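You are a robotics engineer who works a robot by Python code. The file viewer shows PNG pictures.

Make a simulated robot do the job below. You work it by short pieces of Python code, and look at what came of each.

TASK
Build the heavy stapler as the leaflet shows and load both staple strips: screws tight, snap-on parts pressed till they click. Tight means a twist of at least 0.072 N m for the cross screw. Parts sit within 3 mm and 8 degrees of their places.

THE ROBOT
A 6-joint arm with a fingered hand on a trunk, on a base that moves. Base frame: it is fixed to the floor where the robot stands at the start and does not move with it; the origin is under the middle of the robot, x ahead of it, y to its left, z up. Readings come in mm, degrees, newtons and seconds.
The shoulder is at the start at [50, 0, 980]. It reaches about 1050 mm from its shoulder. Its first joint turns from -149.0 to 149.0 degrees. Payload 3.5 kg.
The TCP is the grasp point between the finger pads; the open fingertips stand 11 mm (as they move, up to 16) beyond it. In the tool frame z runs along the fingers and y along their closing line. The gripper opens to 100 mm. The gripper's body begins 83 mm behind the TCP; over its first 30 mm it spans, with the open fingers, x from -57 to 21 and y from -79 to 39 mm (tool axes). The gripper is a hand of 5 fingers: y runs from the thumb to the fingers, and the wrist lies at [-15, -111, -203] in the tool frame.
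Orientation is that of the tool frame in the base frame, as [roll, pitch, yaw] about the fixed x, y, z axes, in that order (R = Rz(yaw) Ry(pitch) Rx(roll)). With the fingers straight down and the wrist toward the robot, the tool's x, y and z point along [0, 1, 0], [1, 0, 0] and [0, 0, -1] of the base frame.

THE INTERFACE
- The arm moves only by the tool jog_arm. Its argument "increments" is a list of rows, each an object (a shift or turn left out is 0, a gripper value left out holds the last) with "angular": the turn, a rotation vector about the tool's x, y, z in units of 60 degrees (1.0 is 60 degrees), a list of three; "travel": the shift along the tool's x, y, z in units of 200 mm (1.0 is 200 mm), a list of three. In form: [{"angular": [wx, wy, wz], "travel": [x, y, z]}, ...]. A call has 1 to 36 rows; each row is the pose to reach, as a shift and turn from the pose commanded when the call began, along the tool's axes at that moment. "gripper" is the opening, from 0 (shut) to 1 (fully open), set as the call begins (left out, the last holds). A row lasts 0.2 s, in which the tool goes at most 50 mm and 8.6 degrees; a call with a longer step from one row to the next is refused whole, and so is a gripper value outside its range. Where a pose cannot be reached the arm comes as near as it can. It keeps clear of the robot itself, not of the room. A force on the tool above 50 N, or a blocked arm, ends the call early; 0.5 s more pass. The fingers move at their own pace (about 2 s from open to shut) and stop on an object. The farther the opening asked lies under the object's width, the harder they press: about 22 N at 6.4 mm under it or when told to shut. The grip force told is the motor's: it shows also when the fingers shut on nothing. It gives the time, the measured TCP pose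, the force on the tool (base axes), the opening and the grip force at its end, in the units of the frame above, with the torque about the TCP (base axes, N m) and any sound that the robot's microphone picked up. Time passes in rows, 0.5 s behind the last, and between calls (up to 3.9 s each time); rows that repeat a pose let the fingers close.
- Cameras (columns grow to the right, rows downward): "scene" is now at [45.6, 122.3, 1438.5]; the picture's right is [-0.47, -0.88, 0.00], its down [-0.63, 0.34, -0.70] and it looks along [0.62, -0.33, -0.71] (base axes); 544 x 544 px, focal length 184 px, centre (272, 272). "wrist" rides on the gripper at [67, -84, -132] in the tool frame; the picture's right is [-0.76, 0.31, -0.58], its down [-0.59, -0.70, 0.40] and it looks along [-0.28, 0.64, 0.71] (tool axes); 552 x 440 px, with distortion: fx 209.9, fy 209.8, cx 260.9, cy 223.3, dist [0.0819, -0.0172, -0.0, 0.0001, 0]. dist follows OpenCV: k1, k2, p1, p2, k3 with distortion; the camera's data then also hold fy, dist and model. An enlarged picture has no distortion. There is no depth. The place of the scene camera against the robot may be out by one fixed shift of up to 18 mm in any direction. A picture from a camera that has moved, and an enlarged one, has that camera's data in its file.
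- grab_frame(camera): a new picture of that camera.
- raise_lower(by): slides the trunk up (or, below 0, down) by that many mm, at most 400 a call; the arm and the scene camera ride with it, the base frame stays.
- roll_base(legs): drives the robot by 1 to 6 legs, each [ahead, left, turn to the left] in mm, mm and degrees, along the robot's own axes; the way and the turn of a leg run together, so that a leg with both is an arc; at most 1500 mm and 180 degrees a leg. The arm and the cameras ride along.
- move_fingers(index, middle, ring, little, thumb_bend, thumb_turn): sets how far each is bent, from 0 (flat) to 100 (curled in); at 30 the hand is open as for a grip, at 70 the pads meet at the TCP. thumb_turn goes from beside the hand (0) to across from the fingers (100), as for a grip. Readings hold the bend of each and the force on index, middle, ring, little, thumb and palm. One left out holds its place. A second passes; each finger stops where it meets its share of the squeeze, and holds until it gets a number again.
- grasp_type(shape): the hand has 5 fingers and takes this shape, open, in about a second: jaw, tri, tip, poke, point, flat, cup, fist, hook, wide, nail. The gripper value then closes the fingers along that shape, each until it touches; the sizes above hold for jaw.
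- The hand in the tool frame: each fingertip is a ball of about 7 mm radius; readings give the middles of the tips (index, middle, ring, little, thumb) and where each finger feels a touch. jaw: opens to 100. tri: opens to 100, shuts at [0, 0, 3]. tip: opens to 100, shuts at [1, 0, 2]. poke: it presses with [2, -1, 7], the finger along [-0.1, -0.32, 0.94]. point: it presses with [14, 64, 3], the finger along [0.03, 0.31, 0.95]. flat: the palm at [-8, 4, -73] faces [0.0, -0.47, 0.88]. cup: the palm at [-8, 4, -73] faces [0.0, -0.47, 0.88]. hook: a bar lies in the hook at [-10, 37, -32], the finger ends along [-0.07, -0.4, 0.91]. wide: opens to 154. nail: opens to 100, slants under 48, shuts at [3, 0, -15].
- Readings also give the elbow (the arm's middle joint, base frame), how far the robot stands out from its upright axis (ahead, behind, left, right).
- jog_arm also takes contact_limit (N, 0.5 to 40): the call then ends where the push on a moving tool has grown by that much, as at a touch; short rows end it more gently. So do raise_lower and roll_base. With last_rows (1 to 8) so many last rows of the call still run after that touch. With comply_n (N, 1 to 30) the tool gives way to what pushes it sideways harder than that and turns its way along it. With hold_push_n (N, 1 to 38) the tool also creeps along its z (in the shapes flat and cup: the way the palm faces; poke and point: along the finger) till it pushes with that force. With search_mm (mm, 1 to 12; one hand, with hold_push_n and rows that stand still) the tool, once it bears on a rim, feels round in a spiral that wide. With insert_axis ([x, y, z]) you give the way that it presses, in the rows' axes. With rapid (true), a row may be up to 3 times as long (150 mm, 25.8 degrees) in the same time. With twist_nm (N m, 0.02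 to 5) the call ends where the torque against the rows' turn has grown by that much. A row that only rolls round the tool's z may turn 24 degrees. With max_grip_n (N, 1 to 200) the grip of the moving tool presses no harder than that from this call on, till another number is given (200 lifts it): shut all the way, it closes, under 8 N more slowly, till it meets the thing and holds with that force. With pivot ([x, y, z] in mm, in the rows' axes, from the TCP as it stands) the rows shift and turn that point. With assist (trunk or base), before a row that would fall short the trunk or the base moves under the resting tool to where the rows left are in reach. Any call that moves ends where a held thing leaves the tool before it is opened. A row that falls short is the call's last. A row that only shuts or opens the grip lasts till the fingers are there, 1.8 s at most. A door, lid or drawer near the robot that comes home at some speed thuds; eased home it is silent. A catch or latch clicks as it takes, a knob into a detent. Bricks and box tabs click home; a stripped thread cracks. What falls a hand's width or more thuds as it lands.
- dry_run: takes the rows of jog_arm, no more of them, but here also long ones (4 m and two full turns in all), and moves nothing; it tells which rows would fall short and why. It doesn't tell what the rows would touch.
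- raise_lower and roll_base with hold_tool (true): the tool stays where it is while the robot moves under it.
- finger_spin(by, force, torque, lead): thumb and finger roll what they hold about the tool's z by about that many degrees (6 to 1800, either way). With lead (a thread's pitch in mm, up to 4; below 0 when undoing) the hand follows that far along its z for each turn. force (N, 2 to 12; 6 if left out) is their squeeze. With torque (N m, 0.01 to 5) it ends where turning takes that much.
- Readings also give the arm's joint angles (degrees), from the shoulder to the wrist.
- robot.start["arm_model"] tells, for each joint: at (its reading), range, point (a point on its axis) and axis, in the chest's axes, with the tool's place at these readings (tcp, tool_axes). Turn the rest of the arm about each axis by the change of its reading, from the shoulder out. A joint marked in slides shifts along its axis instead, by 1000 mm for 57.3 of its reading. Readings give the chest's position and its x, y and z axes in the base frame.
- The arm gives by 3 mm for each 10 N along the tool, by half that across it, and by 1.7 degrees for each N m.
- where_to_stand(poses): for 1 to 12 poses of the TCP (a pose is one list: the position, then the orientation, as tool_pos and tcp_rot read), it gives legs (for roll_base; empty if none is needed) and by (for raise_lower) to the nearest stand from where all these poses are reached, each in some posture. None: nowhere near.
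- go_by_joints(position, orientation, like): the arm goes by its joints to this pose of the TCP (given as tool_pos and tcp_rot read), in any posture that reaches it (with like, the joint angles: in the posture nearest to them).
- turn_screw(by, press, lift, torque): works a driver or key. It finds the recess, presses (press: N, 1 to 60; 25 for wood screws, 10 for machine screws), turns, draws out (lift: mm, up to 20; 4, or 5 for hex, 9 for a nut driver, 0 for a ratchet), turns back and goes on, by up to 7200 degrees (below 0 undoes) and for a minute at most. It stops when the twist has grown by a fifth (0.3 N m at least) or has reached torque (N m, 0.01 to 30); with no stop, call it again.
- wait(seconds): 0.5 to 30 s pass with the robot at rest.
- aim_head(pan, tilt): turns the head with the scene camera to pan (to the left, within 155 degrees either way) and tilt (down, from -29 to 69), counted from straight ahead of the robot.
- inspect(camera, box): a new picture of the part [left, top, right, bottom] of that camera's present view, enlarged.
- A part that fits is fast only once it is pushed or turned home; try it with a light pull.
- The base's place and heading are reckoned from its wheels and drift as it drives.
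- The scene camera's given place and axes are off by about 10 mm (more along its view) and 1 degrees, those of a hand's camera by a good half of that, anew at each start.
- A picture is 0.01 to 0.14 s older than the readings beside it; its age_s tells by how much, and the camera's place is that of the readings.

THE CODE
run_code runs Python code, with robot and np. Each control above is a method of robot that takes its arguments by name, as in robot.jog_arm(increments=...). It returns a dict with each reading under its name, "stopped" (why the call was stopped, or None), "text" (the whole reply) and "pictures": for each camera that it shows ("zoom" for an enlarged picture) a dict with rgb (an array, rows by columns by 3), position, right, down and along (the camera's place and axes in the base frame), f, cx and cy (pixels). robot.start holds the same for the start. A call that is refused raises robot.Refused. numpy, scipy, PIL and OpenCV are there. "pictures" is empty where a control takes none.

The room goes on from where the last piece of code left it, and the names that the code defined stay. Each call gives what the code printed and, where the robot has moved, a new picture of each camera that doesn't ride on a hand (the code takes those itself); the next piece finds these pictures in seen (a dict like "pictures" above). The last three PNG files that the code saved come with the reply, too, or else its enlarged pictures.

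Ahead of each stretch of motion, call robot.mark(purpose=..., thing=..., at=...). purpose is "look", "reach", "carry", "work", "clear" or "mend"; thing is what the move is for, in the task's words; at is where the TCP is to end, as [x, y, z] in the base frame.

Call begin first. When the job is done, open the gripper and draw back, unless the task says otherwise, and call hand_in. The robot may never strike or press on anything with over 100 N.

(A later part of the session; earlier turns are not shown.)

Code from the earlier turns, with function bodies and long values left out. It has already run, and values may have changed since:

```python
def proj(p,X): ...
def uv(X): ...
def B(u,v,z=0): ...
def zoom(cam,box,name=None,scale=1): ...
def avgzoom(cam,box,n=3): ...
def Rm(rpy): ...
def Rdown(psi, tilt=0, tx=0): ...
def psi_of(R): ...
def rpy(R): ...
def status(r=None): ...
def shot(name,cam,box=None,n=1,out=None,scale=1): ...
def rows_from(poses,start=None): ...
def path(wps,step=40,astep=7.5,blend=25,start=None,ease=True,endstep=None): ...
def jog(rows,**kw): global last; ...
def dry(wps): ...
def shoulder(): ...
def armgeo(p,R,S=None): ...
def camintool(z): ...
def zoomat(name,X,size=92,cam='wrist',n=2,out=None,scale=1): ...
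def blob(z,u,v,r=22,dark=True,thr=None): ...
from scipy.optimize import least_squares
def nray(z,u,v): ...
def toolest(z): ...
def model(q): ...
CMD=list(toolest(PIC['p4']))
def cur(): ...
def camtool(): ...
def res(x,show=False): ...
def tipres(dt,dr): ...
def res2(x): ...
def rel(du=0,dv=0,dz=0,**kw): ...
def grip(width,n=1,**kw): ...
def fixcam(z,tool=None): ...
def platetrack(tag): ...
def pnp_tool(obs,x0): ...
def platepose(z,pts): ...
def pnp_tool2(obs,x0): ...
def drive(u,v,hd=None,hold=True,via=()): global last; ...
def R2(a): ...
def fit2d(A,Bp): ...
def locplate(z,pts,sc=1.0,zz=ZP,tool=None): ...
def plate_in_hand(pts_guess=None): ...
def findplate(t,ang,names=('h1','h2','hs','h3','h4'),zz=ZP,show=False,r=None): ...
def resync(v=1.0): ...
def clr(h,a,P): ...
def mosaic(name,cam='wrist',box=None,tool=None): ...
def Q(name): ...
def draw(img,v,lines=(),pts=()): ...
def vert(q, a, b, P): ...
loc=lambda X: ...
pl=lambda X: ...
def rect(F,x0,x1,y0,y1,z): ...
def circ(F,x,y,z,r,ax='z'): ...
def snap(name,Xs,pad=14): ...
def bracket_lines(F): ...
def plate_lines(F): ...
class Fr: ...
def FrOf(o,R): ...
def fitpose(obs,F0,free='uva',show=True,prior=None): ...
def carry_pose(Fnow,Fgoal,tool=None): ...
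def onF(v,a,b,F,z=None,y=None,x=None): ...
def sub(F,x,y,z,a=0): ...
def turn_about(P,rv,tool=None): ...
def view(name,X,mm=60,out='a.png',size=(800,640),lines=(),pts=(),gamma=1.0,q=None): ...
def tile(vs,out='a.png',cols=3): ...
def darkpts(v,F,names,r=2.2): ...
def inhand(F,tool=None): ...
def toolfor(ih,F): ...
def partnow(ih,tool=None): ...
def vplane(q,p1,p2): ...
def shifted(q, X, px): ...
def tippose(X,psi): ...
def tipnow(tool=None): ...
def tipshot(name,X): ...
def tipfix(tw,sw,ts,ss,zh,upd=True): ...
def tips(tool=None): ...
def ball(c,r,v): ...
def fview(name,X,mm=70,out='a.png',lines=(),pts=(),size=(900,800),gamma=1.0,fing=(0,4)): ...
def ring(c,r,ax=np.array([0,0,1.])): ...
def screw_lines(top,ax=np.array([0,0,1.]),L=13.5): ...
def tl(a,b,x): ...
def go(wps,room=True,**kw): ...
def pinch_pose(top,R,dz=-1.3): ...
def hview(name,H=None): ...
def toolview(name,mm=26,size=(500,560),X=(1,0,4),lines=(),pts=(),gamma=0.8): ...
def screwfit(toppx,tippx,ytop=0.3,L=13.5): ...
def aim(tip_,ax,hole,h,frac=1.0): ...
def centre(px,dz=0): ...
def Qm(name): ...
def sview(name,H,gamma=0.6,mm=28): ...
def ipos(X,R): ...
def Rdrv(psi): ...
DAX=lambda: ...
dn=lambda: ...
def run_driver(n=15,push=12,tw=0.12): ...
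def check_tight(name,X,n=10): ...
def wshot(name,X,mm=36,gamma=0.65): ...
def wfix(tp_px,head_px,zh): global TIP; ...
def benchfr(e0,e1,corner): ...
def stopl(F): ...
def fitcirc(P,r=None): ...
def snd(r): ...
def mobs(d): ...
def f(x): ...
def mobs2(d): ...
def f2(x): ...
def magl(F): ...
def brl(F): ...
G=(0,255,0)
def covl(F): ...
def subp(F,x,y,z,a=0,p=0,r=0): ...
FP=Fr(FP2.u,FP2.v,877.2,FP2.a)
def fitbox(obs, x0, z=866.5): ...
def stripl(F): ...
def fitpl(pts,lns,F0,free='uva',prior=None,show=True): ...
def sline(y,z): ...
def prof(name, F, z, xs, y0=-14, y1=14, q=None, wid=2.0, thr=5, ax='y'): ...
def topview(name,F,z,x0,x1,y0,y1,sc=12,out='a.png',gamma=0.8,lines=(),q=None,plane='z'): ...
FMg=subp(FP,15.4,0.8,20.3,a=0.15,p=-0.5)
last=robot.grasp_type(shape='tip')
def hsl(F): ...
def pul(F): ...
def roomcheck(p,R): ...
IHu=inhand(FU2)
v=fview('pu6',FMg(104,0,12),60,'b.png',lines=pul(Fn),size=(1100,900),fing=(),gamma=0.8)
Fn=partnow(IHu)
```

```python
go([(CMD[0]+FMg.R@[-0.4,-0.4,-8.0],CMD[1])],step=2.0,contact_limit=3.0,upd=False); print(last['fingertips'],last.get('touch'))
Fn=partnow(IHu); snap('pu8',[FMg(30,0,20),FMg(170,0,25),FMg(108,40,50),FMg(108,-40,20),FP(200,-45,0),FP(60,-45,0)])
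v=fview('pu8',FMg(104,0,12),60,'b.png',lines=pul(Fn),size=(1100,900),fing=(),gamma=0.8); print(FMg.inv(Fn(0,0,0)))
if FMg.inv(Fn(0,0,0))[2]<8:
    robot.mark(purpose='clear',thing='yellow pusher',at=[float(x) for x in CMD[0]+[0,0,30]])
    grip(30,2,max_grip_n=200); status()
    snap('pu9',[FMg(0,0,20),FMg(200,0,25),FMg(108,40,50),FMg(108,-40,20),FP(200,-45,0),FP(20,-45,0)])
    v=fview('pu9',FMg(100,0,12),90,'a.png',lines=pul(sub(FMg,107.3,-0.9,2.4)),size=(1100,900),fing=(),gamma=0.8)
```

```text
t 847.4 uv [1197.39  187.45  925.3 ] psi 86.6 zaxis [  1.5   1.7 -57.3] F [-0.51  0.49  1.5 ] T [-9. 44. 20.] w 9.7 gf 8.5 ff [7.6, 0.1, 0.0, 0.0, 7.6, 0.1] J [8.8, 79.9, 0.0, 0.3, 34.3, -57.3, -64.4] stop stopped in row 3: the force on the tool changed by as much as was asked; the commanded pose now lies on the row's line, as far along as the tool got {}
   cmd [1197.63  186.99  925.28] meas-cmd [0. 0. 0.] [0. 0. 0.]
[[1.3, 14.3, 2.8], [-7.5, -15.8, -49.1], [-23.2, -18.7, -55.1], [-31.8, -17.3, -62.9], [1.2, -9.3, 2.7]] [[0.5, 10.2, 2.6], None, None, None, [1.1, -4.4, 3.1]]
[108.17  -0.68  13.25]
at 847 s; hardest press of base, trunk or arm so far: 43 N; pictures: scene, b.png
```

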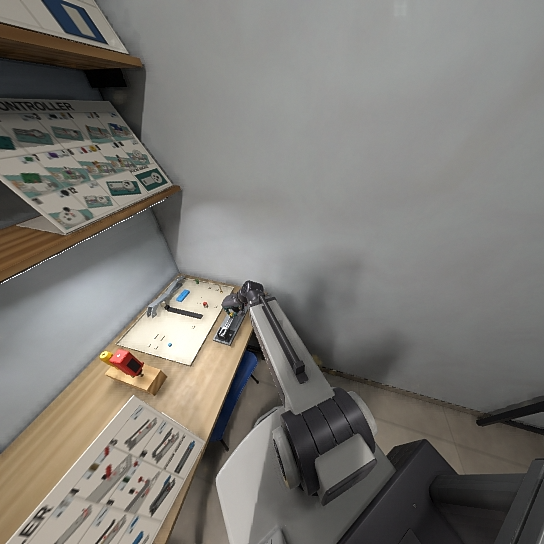

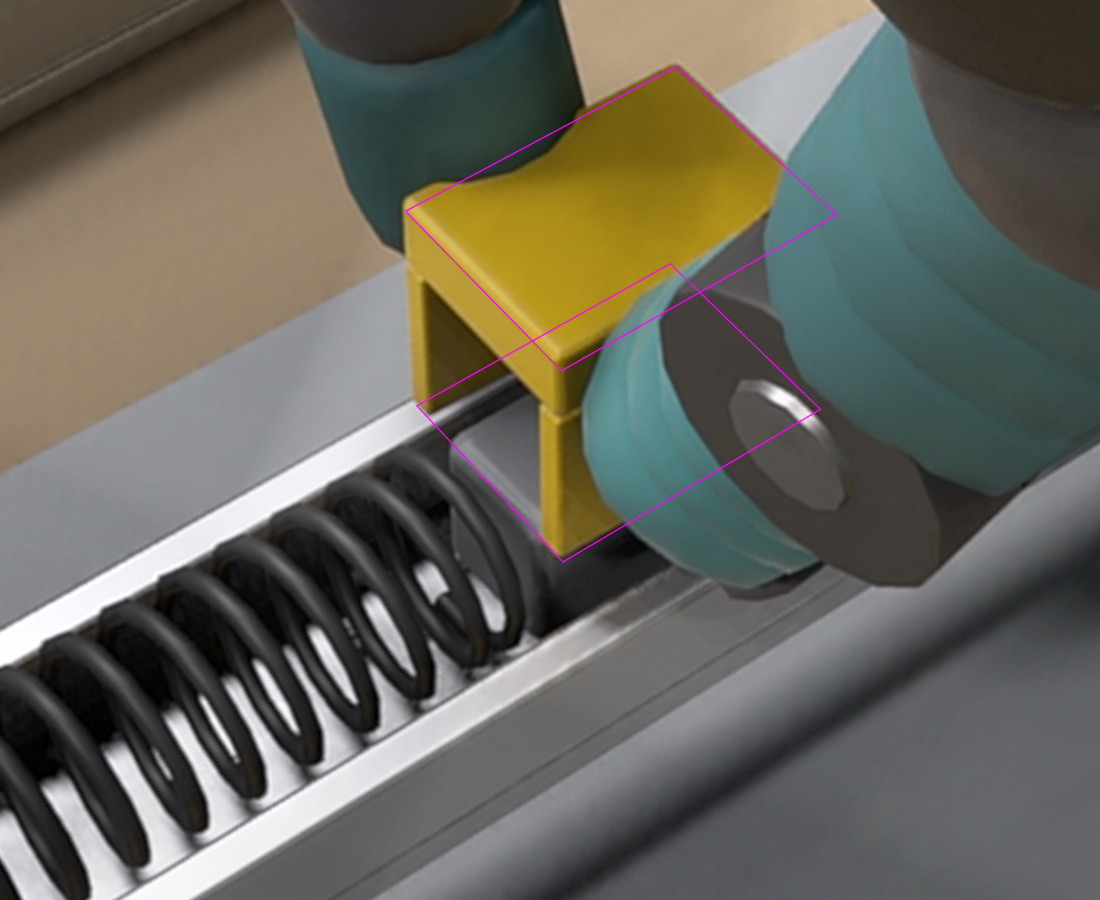

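```python
go([(CMD[0]+FMg.R@[-0.5,-1.2,0.3],CMD[1]),(CMD[0]+FMg.R@[-0.6,-1.3,-7.0],CMD[1])],step=1.5,blend=0,contact_limit=3.0,upd=False); print(last['fingertips'],last.get('touch'))
Fn=partnow(IHu); snap('pu8',[FMg(30,0,20),FMg(170,0,25),FMg(108,40,50),FMg(108,-40,20),FP(200,-45,0),FP(60,-45,0)])
v=fview('pu8',FMg(104,0,12),60,'b.png',lines=pul(Fn),size=(1100,900),fing=(),gamma=0.8); print(FMg.inv(Fn(0,0,0)))
topview('pu8',FMg,12.4,80,125,-16,16,sc=24,out='c.png')
if FMg.inv(Fn(0,0,0))[2]<8:
    robot.mark(purpose='clear',thing='yellow pusher',at=[float(x) for x in CMD[0]+[0,0,30]])
    grip(30,2,max_grip_n=200); status()
    snap('pu9',[FMg(0,0,20),FMg(200,0,25),FMg(108,40,50),FMg(108,-40,20),FP(200,-45,0),FP(20,-45,0)])
    v=fview('pu9',FMg(100,0,12),90,'a.png',lines=pul(sub(FMg,107.3,-0.9,2.4)),size=(1100,900),fing=(),gamma=0.8)
```

```text
t 849.3 uv [1196.75  185.18  918.1 ] psi 86.6 zaxis [  1.5   1.7 -57.3] F [ 0.42 -0.05 -0.2 ] T [10. 20.  0.] w 9.6 gf 7.6 ff [7.1, 0.0, 0.0, 0.1, 7.2, 0.0] J [8.9, 79.0, 0.0, 0.3, 34.7, -56.7, -65.1] stop None {}
   cmd [1197.03  185.72  918.28] meas-cmd [ 0.62 -1.    0.13] [ 0.03 -0.    0.02]
[[1.3, 14.3, 2.8], [-7.5, -15.8, -49.1], [-23.2, -18.7, -55.1], [-31.8, -17.3, -62.9], [1.2, -9.3, 2.7]] [[0.6, 10.2, 3.1], None, None, None, [0.9, -3.4, 3.1]]
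[107.57  -1.98   6.25]
t 851.1 uv [1196.75  185.18  918.1 ] psi 86.6 zaxis [  1.5   1.7 -57.3] F [-0.2  0.1  0.2] T [ -4. -28. -10.] w 28.9 gf 0.0 ff [0.1, 0.1, 0.0, 0.1, 0.0, 0.0] J [8.9, 79.0, 0.0, 0.3, 34.7, -56.7, -65.1] stop None {}
at 851 s; hardest press of base, trunk or arm so far: 43 N; pictures: scene, b.png, c.png, a.png
```

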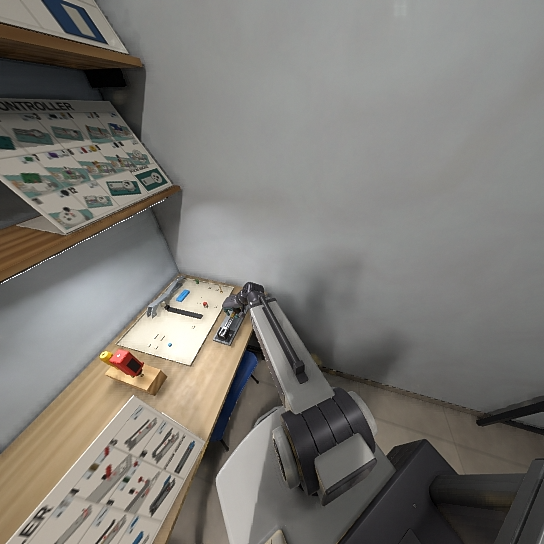

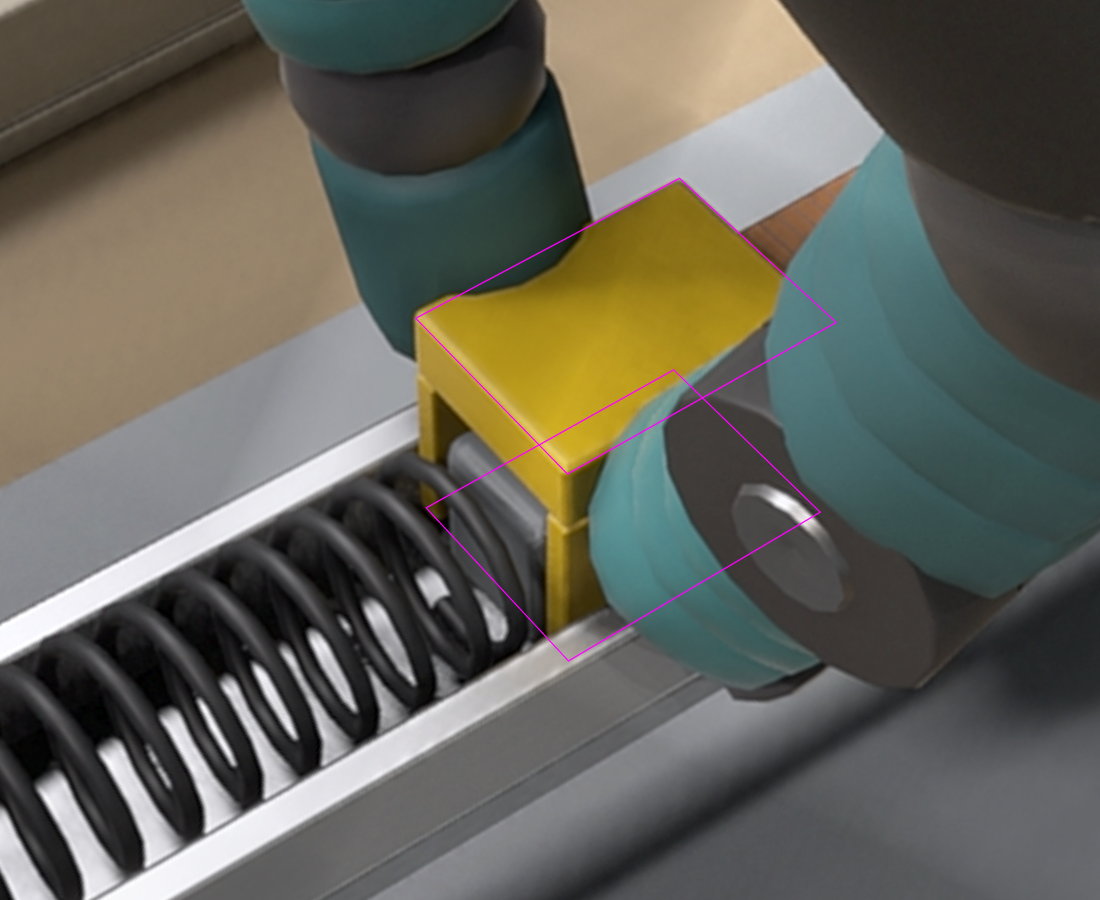

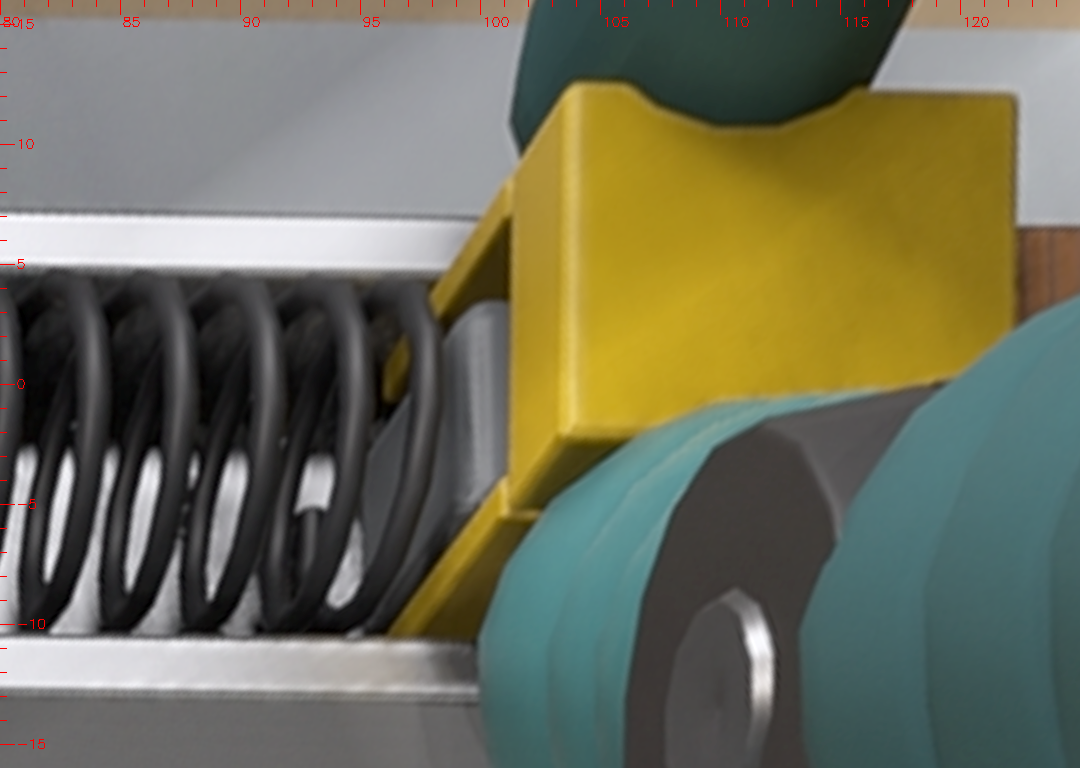

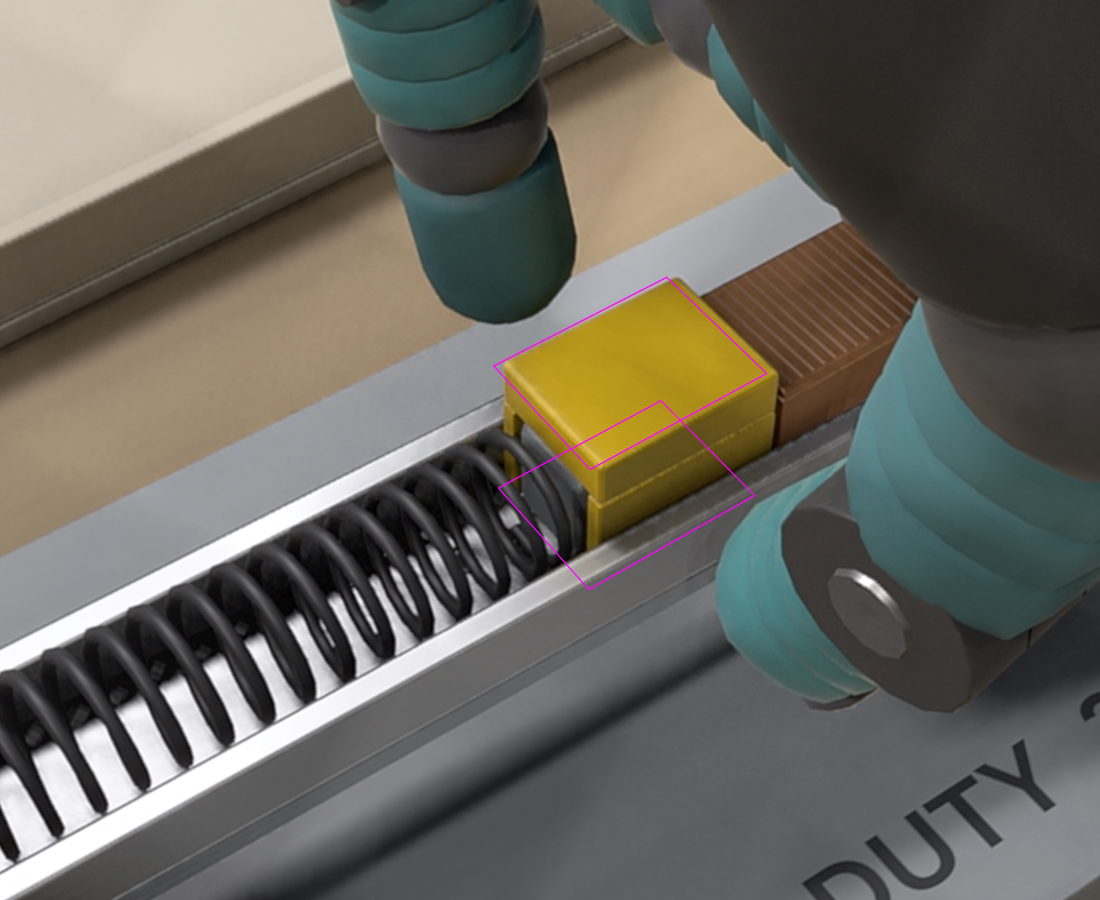

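```python
def dry(wps,n=36):
    ps=path(wps,40,7.5,25,start=tuple(CMD)); sub_=ps if len(ps)<=n else [ps[int(i)] for i in np.linspace(0,len(ps)-1,n)]
    return robot.dry_run(increments=rows_from(sub_,tuple(CMD)))['text']
pk=B(1178,469,878); pl=FMg(152,0,21.5)
for tl in (0,-5):
    A=(pk,Rdown(0,tilt=tl)); Bq=(pl,Rdown(-92.7,tilt=tl))
    print(armgeo(*A),armgeo(*Bq),armgeo(pl+[0,0,45],Bq[1]))
    print(dry([(CMD[0]+[0,0,35],CMD[1]),(pk+[0,0,60],A[1]),A,(pk+[0,0,70],A[1]),(pl+[0,0,45],Bq[1]),Bq]))
```

```text
{'W': array([1067.,  454., 1081.]), 'L': 723, 'elev': -10, 'bend': 69} {'W': array([1232.24,  299.47, 1123.33]), 'L': 666, 'elev': -8, 'bend': 112} {'W': array([1232.24,  299.47, 1168.33]), 'L': 662, 'elev': -4, 'bend': 115}
every row is in reach
fingertips at the last pose, as now bent (base frame): [[1081.0, -630.0, 916.0], [1096.0, -599.0, 953.0], [1089.0, -586.0, 961.0], [1081.0, -580.0, 969.0], [1110.0, -597.0, 917.0]]
{'W': array([1067.  ,  471.75, 1081.53]), 'L': 739, 'elev': -10, 'bend': 74} {'W': array([1249.97,  298.63, 1123.86]), 'L': 677, 'elev': -7, 'bend': 114} {'W': array([1249.97,  298.63, 1168.86]), 'L': 672, 'elev': -4, 'bend': 118}
would fall short: row 29 (row 29: joint 5 at its end (1 is at the shoulder); short by 19.0 mm and 7.0 degrees; another posture of the arm reaches the last pose; with assist the robot looks for a place from which the rows are in reach)
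fingertips at the last pose, as now bent (base frame): [[1081.0, -630.0, 916.0], [1099.0, -600.0, 954.0], [1092.0, -588.0, 963.0], [1084.0, -583.0, 972.0], [1110.0, -597.0, 917.0]]
at 851 s; hardest press of base, trunk or arm so far: 43 N; pictures: scene
```

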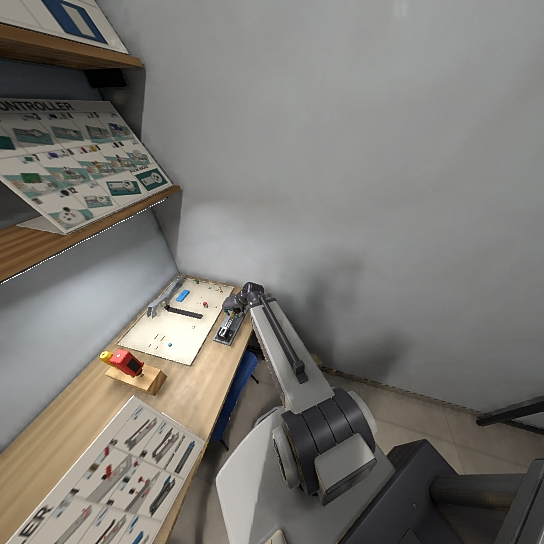

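```python
CL=211.0
def covl(F): return [rect(F,0,195.7,-10.3,10.3,13),rect(F,195.7,211,-10.3,10.3,29),circ(F,151.5,0,13,4.7),rect(F,9.5,204,-10.3,10.3,0)]
FC=Fr(1177.9,347.2,866.5,90.2); Rc=Rdown(0.2,tilt=4)
robot.mark(purpose='reach',thing='cover',at=[float(x) for x in FC(121,0,12)])
go([(CMD[0]+[0,0,32],CMD[1]),(B(1190,300,960),Rdown(55,tilt=2)),(FC(121,0,62),Rc)],step=44,blend=22)
last=robot.grasp_type(shape='tri')
go([(FC(121,0,36),Rc)],step=10,gripper=0.34)
snap('cv3',[FC(0,15,0),FC(0,-15,10),FC(215,15,30),FC(215,-15,0),FC(121,40,40),FC(121,-40,30)])
v1=fview('cv3',FC(175,0,15),100,'a.png',lines=covl(FC),size=(1100,900),fing=(0,1,4),gamma=0.6)
v2=fview('cv3',FC(50,0,10),130,'b.png',lines=covl(FC),size=(1100,900),fing=(0,1,4),gamma=0.6)
zs=zoomat('mgok',FP(150,0,20),size=90,cam='scene',out='c.png',scale=2)
```

```text
t 854.4 uv [1177.53  470.01  928.7 ] psi 0.2 zaxis [ -0.    3.6 -57.2] F [-0.84  0.11 -1.1 ] T [ -4. -28. -10.] w 28.9 gf 0.0 ff [0.1, 0.0, 0.0, 0.0, 0.0, 0.0] J [-24.2, 83.4, 0.0, 12.8, -35.4, -69.0, 78.6] stop None {}
   cmd [1177.09  469.29  928.18] meas-cmd [-0.52  1.45 -0.43] [-0.3  -0.01 -0.01]
t 856.6 uv [1175.3   467.51  901.9 ] psi 0.2 zaxis [  0.1   4.3 -57.1] F [-0.23 -0.68 -0.9 ] T [ 31. -39.  20.] w 42.6 gf 5.9 ff [0.1, 0.0, 0.1, 0.0, 0.0, 0.0] J [-24.1, 81.3, 0.0, 12.8, -35.7, -66.8, 80.0] stop None {}
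   cmd [1176.7   467.94  902.35] meas-cmd [-1.78 -0.59 -0.34] [ 0.33 -0.02  0.08]
at 857 s; hardest press of base, trunk or arm so far: 43 N; pictures: scene, a.png, b.png, c.png
```

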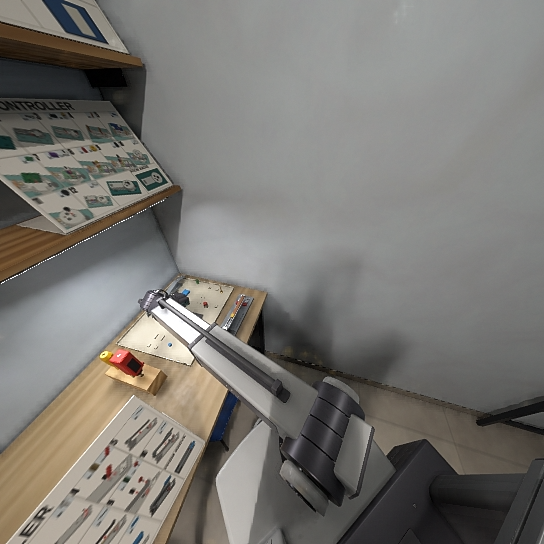

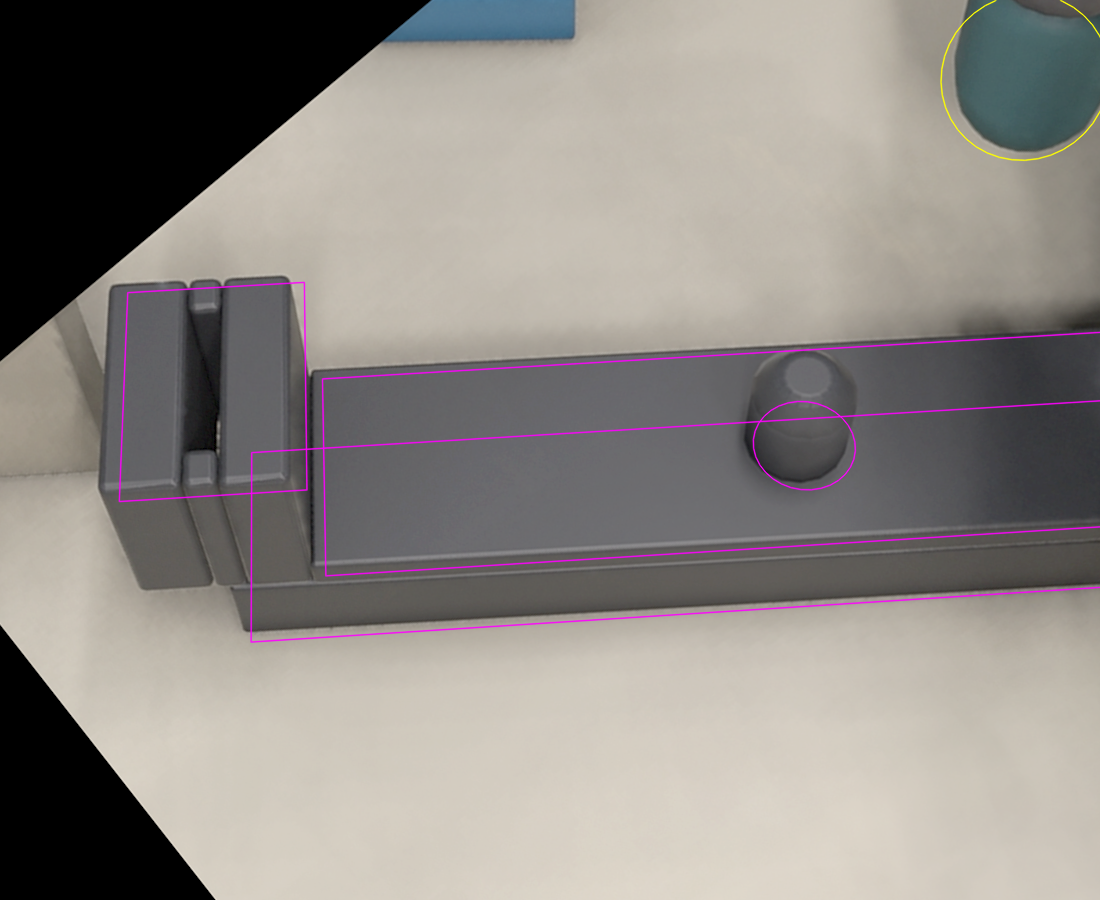

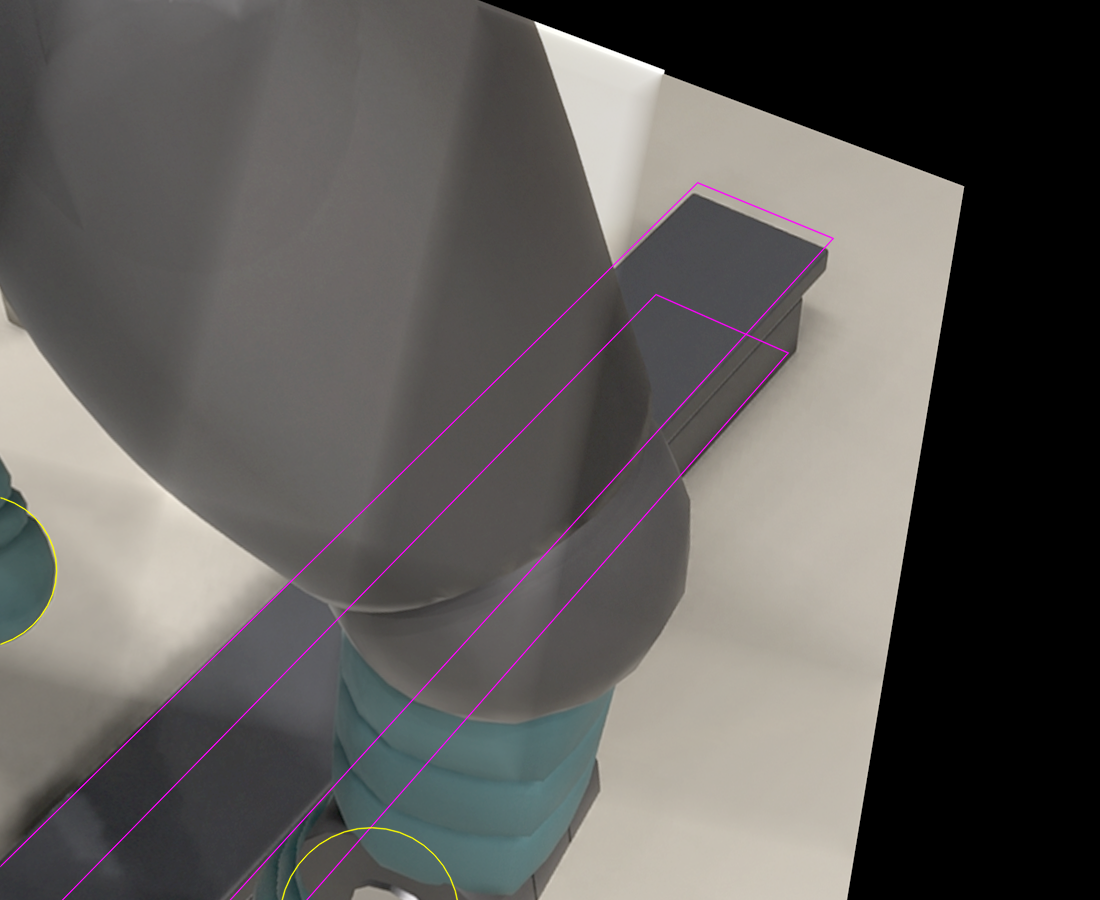

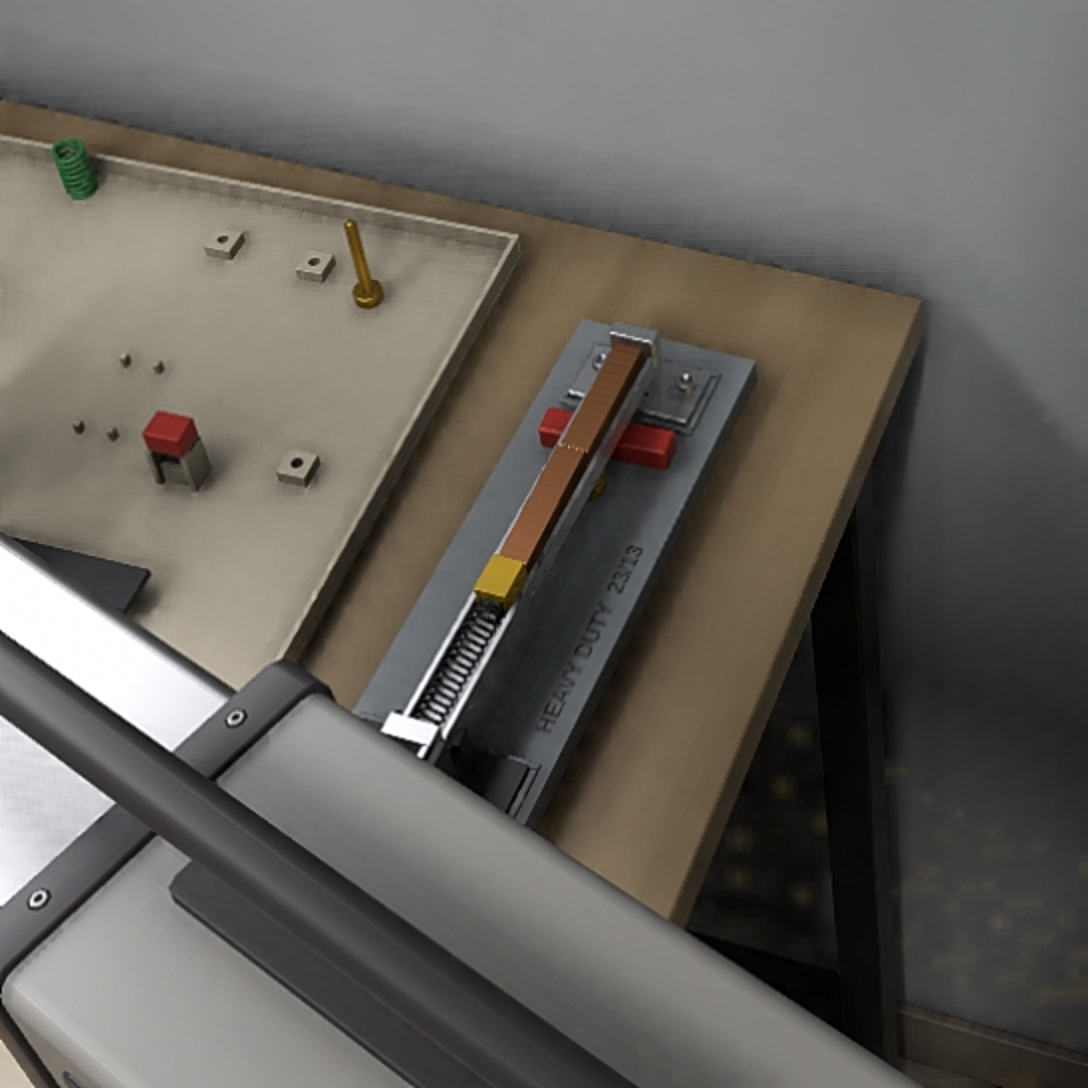

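```python
nm=['u','v','a','W','H','Hb','xb','L','zs','xs1','xs0','xp']
def f(x):
    d=dict(zip(nm,x)); F=Fr(d['u'],d['v'],866.5,d['a']); W=d['W']; r=[]
    for v_,P,px in [(v1,(d['L'],W,d['Hb']),(98,489)),(v1,(d['L'],-W,d['Hb']),(110,285)),(v1,(d['xb'],W,d['Hb']),(286,479)),(v1,(d['xb'],-W,d['Hb']),(290,275)),(v1,(d['xb'],W,d['H']),(310,567)),(v1,(d['xb'],-W,d['H']),(309,370)),
       (v1,(d['L'],W,d['zs']),(141,590)),(v1,(d['xb'],W,d['zs']),(311,583)),(v1,(d['xs1'],W,0),(244,631)),(v1,(d['xs1'],W,d['zs']),(230,588)),(v1,(d['xp'],0,d['H']),(797,440)),
       (v2,(0,-W,d['H']),(693,193)),(v2,(0,W,d['H']),(829,250)),(v2,(d['xs0'],W,0),(796,351)),(v2,(d['xs0'],W,d['zs']),(803,297))]:
        X=F(*P); r+=list((proj(v_,X)[0]-px)*np.linalg.norm(X-v_['position'])/v_['f'])
    return r
o=least_squares(f,[1178,348,90,10.3,13,29,196,211,10,204,9,151]); CD=dict(zip(nm,o.x.round(2).tolist())); print(CD,np.linalg.norm(o.fun.reshape(-1,2),axis=1).round(2))
FC=Fr(CD['u'],CD['v'],866.5,CD['a'])
print('slot',[onF(v1,a,b,FC,z=CD['Hb']) for a,b in [(188,313),(222,312),(183,451),(218,450)]], last['fingertips'])
```

```text
{'u': 1177.14, 'v': 349.56, 'a': 89.67, 'W': 10.25, 'H': 13.02, 'Hb': 28.88, 'xb': 194.78, 'L': 210.31, 'zs': 9.54, 'xs1': 202.23, 'xs0': 6.13, 'xp': 149.74} [0.1  0.14 0.2  0.1  0.19 0.11 0.21 0.13 0.01 0.07 0.06 0.14 0.05 0.02
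 0.09]
slot [array([203.47,  -6.76,  28.88]), array([200.55,  -6.69,  28.88]), array([203.51,   6.96,  28.88]), array([200.61,   7.04,  28.88])] [[9.1, 26.6, 4.2], [-8.8, 25.1, 3.4], [-23.5, -17.1, -41.7], [-32.9, -16.4, -49.8], [-0.2, -29.7, 3.7]]
at 857 s; hardest press of base, trunk or arm so far: 43 N; pictures: none, as the robot has not moved
```

```python
def covl(F): return [rect(F,0,194.8,-10.25,10.25,13),rect(F,194.8,210.3,-10.25,10.25,28.9),circ(F,149.7,0,13,4.7),rect(F,6.1,202.2,-10.25,10.25,0)]
Rc=Rdown(FC.a-90,tilt=4); ps=FC(121,0,8.2)-Rc@np.array([0,-0.3,3.5])
go([(ps+[0,0,9],Rc),(ps,Rc)],step=8,blend=3,contact_limit=3); print(last['fingertips'],last.get('touch'))
if not last['stopped']:
    grip(0,4,max_grip_n=16); status(); print(last['fingertips'],last.get('touch'))
snap('cv4',[FC(0,15,0),FC(0,-15,10),FC(215,15,30),FC(215,-15,0),FC(121,40,40),FC(121,-40,30)])
v1=fview('cv4',FC(165,0,15),120,'a.png',lines=covl(FC),size=(1200,900),fing=(0,1,4),gamma=0.6)
v2=fview('cv4',FC(30,0,10),90,'b.png',lines=covl(FC),size=(900,700),fing=(),gamma=0.6)
```

```text
t 858.3 uv [1179.11  470.1   878.4 ] psi -0.3 zaxis [  0.    4.2 -57.1] F [0.5  0.01 0.9 ] T [ 34. -11.  10.] w 34.1 gf 0.0 ff [0.0, 0.0, 0.0, 0.0, 0.0, 0.1] J [-24.0, 79.4, 0.0, 13.2, -36.3, -65.5, 81.6] stop None {}
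   cmd [1178.39  470.18  878.13] meas-cmd [ 0.79 -0.4  -0.19] [0.26 0.04 0.1 ]
[[9.4, 24.2, 3.2], [-9.8, 24.5, 3.3], [-24.7, -16.6, -40.9], [-32.9, -16.4, -49.8], [0.0, -25.0, 2.9]] None
t 860.2 uv [1179.13  470.24  878.2 ] psi -0.1 zaxis [  0.    4.1 -57.2] F [ 0.31 -0.39  0.4 ] T [ 16.  12. -10.] w 17.2 gf 16.1 ff [7.9, 5.6, 0.1, 0.0, 13.7, 0.0] J [-24.0, 79.4, 0.0, 13.2, -36.3, -65.5, 81.6] stop None {}
[[8.7, 14.3, 3.6], [-9.1, 13.8, 3.0], [-24.0, -18.6, -45.8], [-32.3, -17.2, -54.6], [-0.2, -16.9, 2.4]] [[9.3, 9.9, 3.4], [-8.9, 8.5, 3.3], None, None, [-0.7, -12.5, 2.8]]
at 860 s; hardest press of base, trunk or arm so far: 43 N; pictures: scene, a.png, b.png
```

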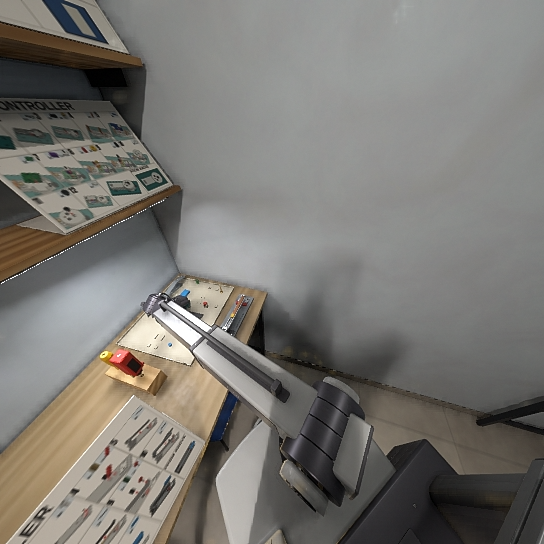

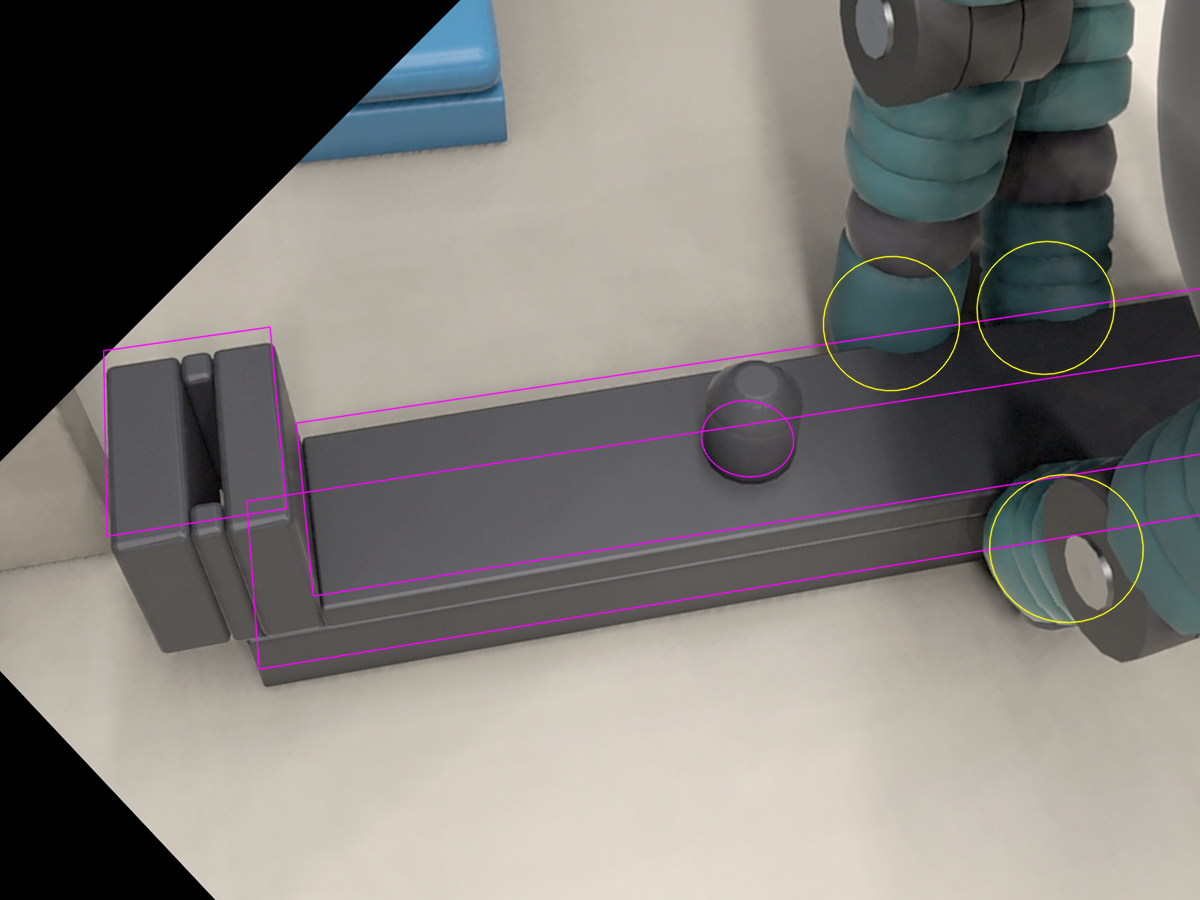

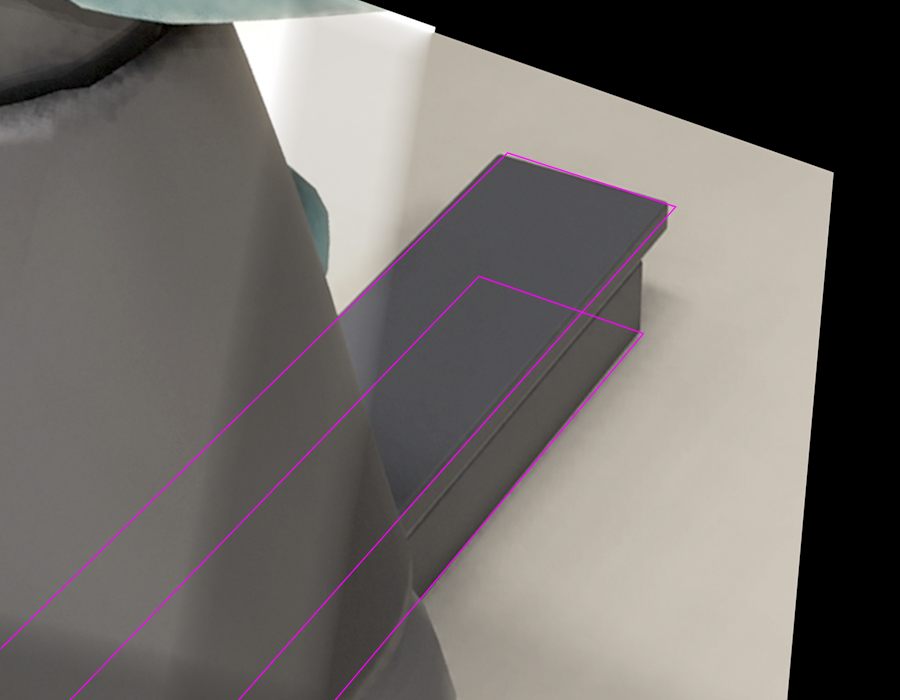

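```python
CW=10.25
def cpts(v1,v2,a,b):
    P=[(210.3,CW,28.9),(210.3,-CW,28.9),(194.8,CW,28.9),(194.8,-CW,28.9),(194.8,CW,13),(194.8,-CW,13),(210.3,CW,9.55),(202.2,CW,0)]
    Q_=[(0,-CW,13),(0,CW,13),(6.1,CW,0)]
    return [(v1,p,x) for p,x in zip(P,a) if x]+[(v2,p,x) for p,x in zip(Q_,b) if x]
FC2=fitpl(cpts(v1,v2,[(111,551),(107,367),(290,520),(273,343),(321,611),(301,438),(162,654),(265,687)],[(500,154),(668,204),(641,331)]),[],FC,'uvazpr',prior={'z':0.5,'p':0.3,'r':1.5})
IHc=inhand(FC2); print(IHc[0].round(2))
Fg=sub(FMg,33.05+1.5,-0.7,27); pg,Rg=toolfor(IHc,Fg); print(uv(pg),psi_of(Rg),armgeo(pg,Rg))
robot.mark(purpose='carry',thing='cover',at=[float(x) for x in pg-[0,0,17]])
p0=CMD[0].copy()
go([(p0+B(0,-4,25),CMD[1]),(p0+B(5,-45,68),Rdown(-6,tilt=4)),(pg+B(-3,35,17),Rdown(-84,tilt=4)),(pg+B(0,0,12),Rg),(pg,Rg)],step=34,astep=6.5,blend=14)
print(last['fingertips'])
Fn=partnow(IHc); snap('cv5',[FMg(0,15,20),FMg(0,-15,40),FMg(250,15,50),FMg(250,-15,0),FP(290,45,0),FP(290,-45,0),FP(20,45,0)])
v1=fview('cv5',FMg(205,0,25),120,'a.png',lines=covl(Fn)+[(L,G) for L in magl(FMg)],size=(1200,1000),fing=(),gamma=0.7)
v2=fview('cv5',FMg(45,0,22),110,'b.png',lines=covl(Fn)+[(L,G) for L in magl(FMg)],size=(1000,900),fing=(),gamma=0.7)
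```

```text
Fr(1177.78,349.34,866.20,90.34,p=0.14,r=1.27) res [0.11 0.02 0.15 0.14 0.24 0.18 0.2  0.11 0.05 0.12 0.11] []
[-121.39    0.03    3.3 ]
[1245.11  186.    938.1 ] -93.32298208747338 {'W': array([1220.16,  303.02, 1136.69]), 'L': 659, 'elev': -6, 'bend': 112}
t 864.3 uv [1244.55  185.6   940.8 ] psi -93.5 zaxis [  4.5  -1.5 -57.1] F [-0.11 -0.34 -0.5 ] T [  4.  28. -30.] w 15.3 gf 16.2 ff [8.7, 6.1, 0.0, 0.0, 14.7, 0.0] J [-6.8, 83.8, 0.0, 10.3, -26.2, -112.5, 142.5] stop None {}
   cmd [1245.23  185.92  938.89] meas-cmd [ 0.36 -0.25  2.54] [-0.    0.11 -0.2 ]
[[8.3, 13.2, 2.8], [-8.0, 14.0, 3.2], [-22.7, -19.0, -56.0], [-31.8, -17.7, -61.7], [-0.7, -16.7, 3.4]]
at 864 s; hardest press of base, trunk or arm so far: 43 N; pictures: scene, a.png, b.png
```

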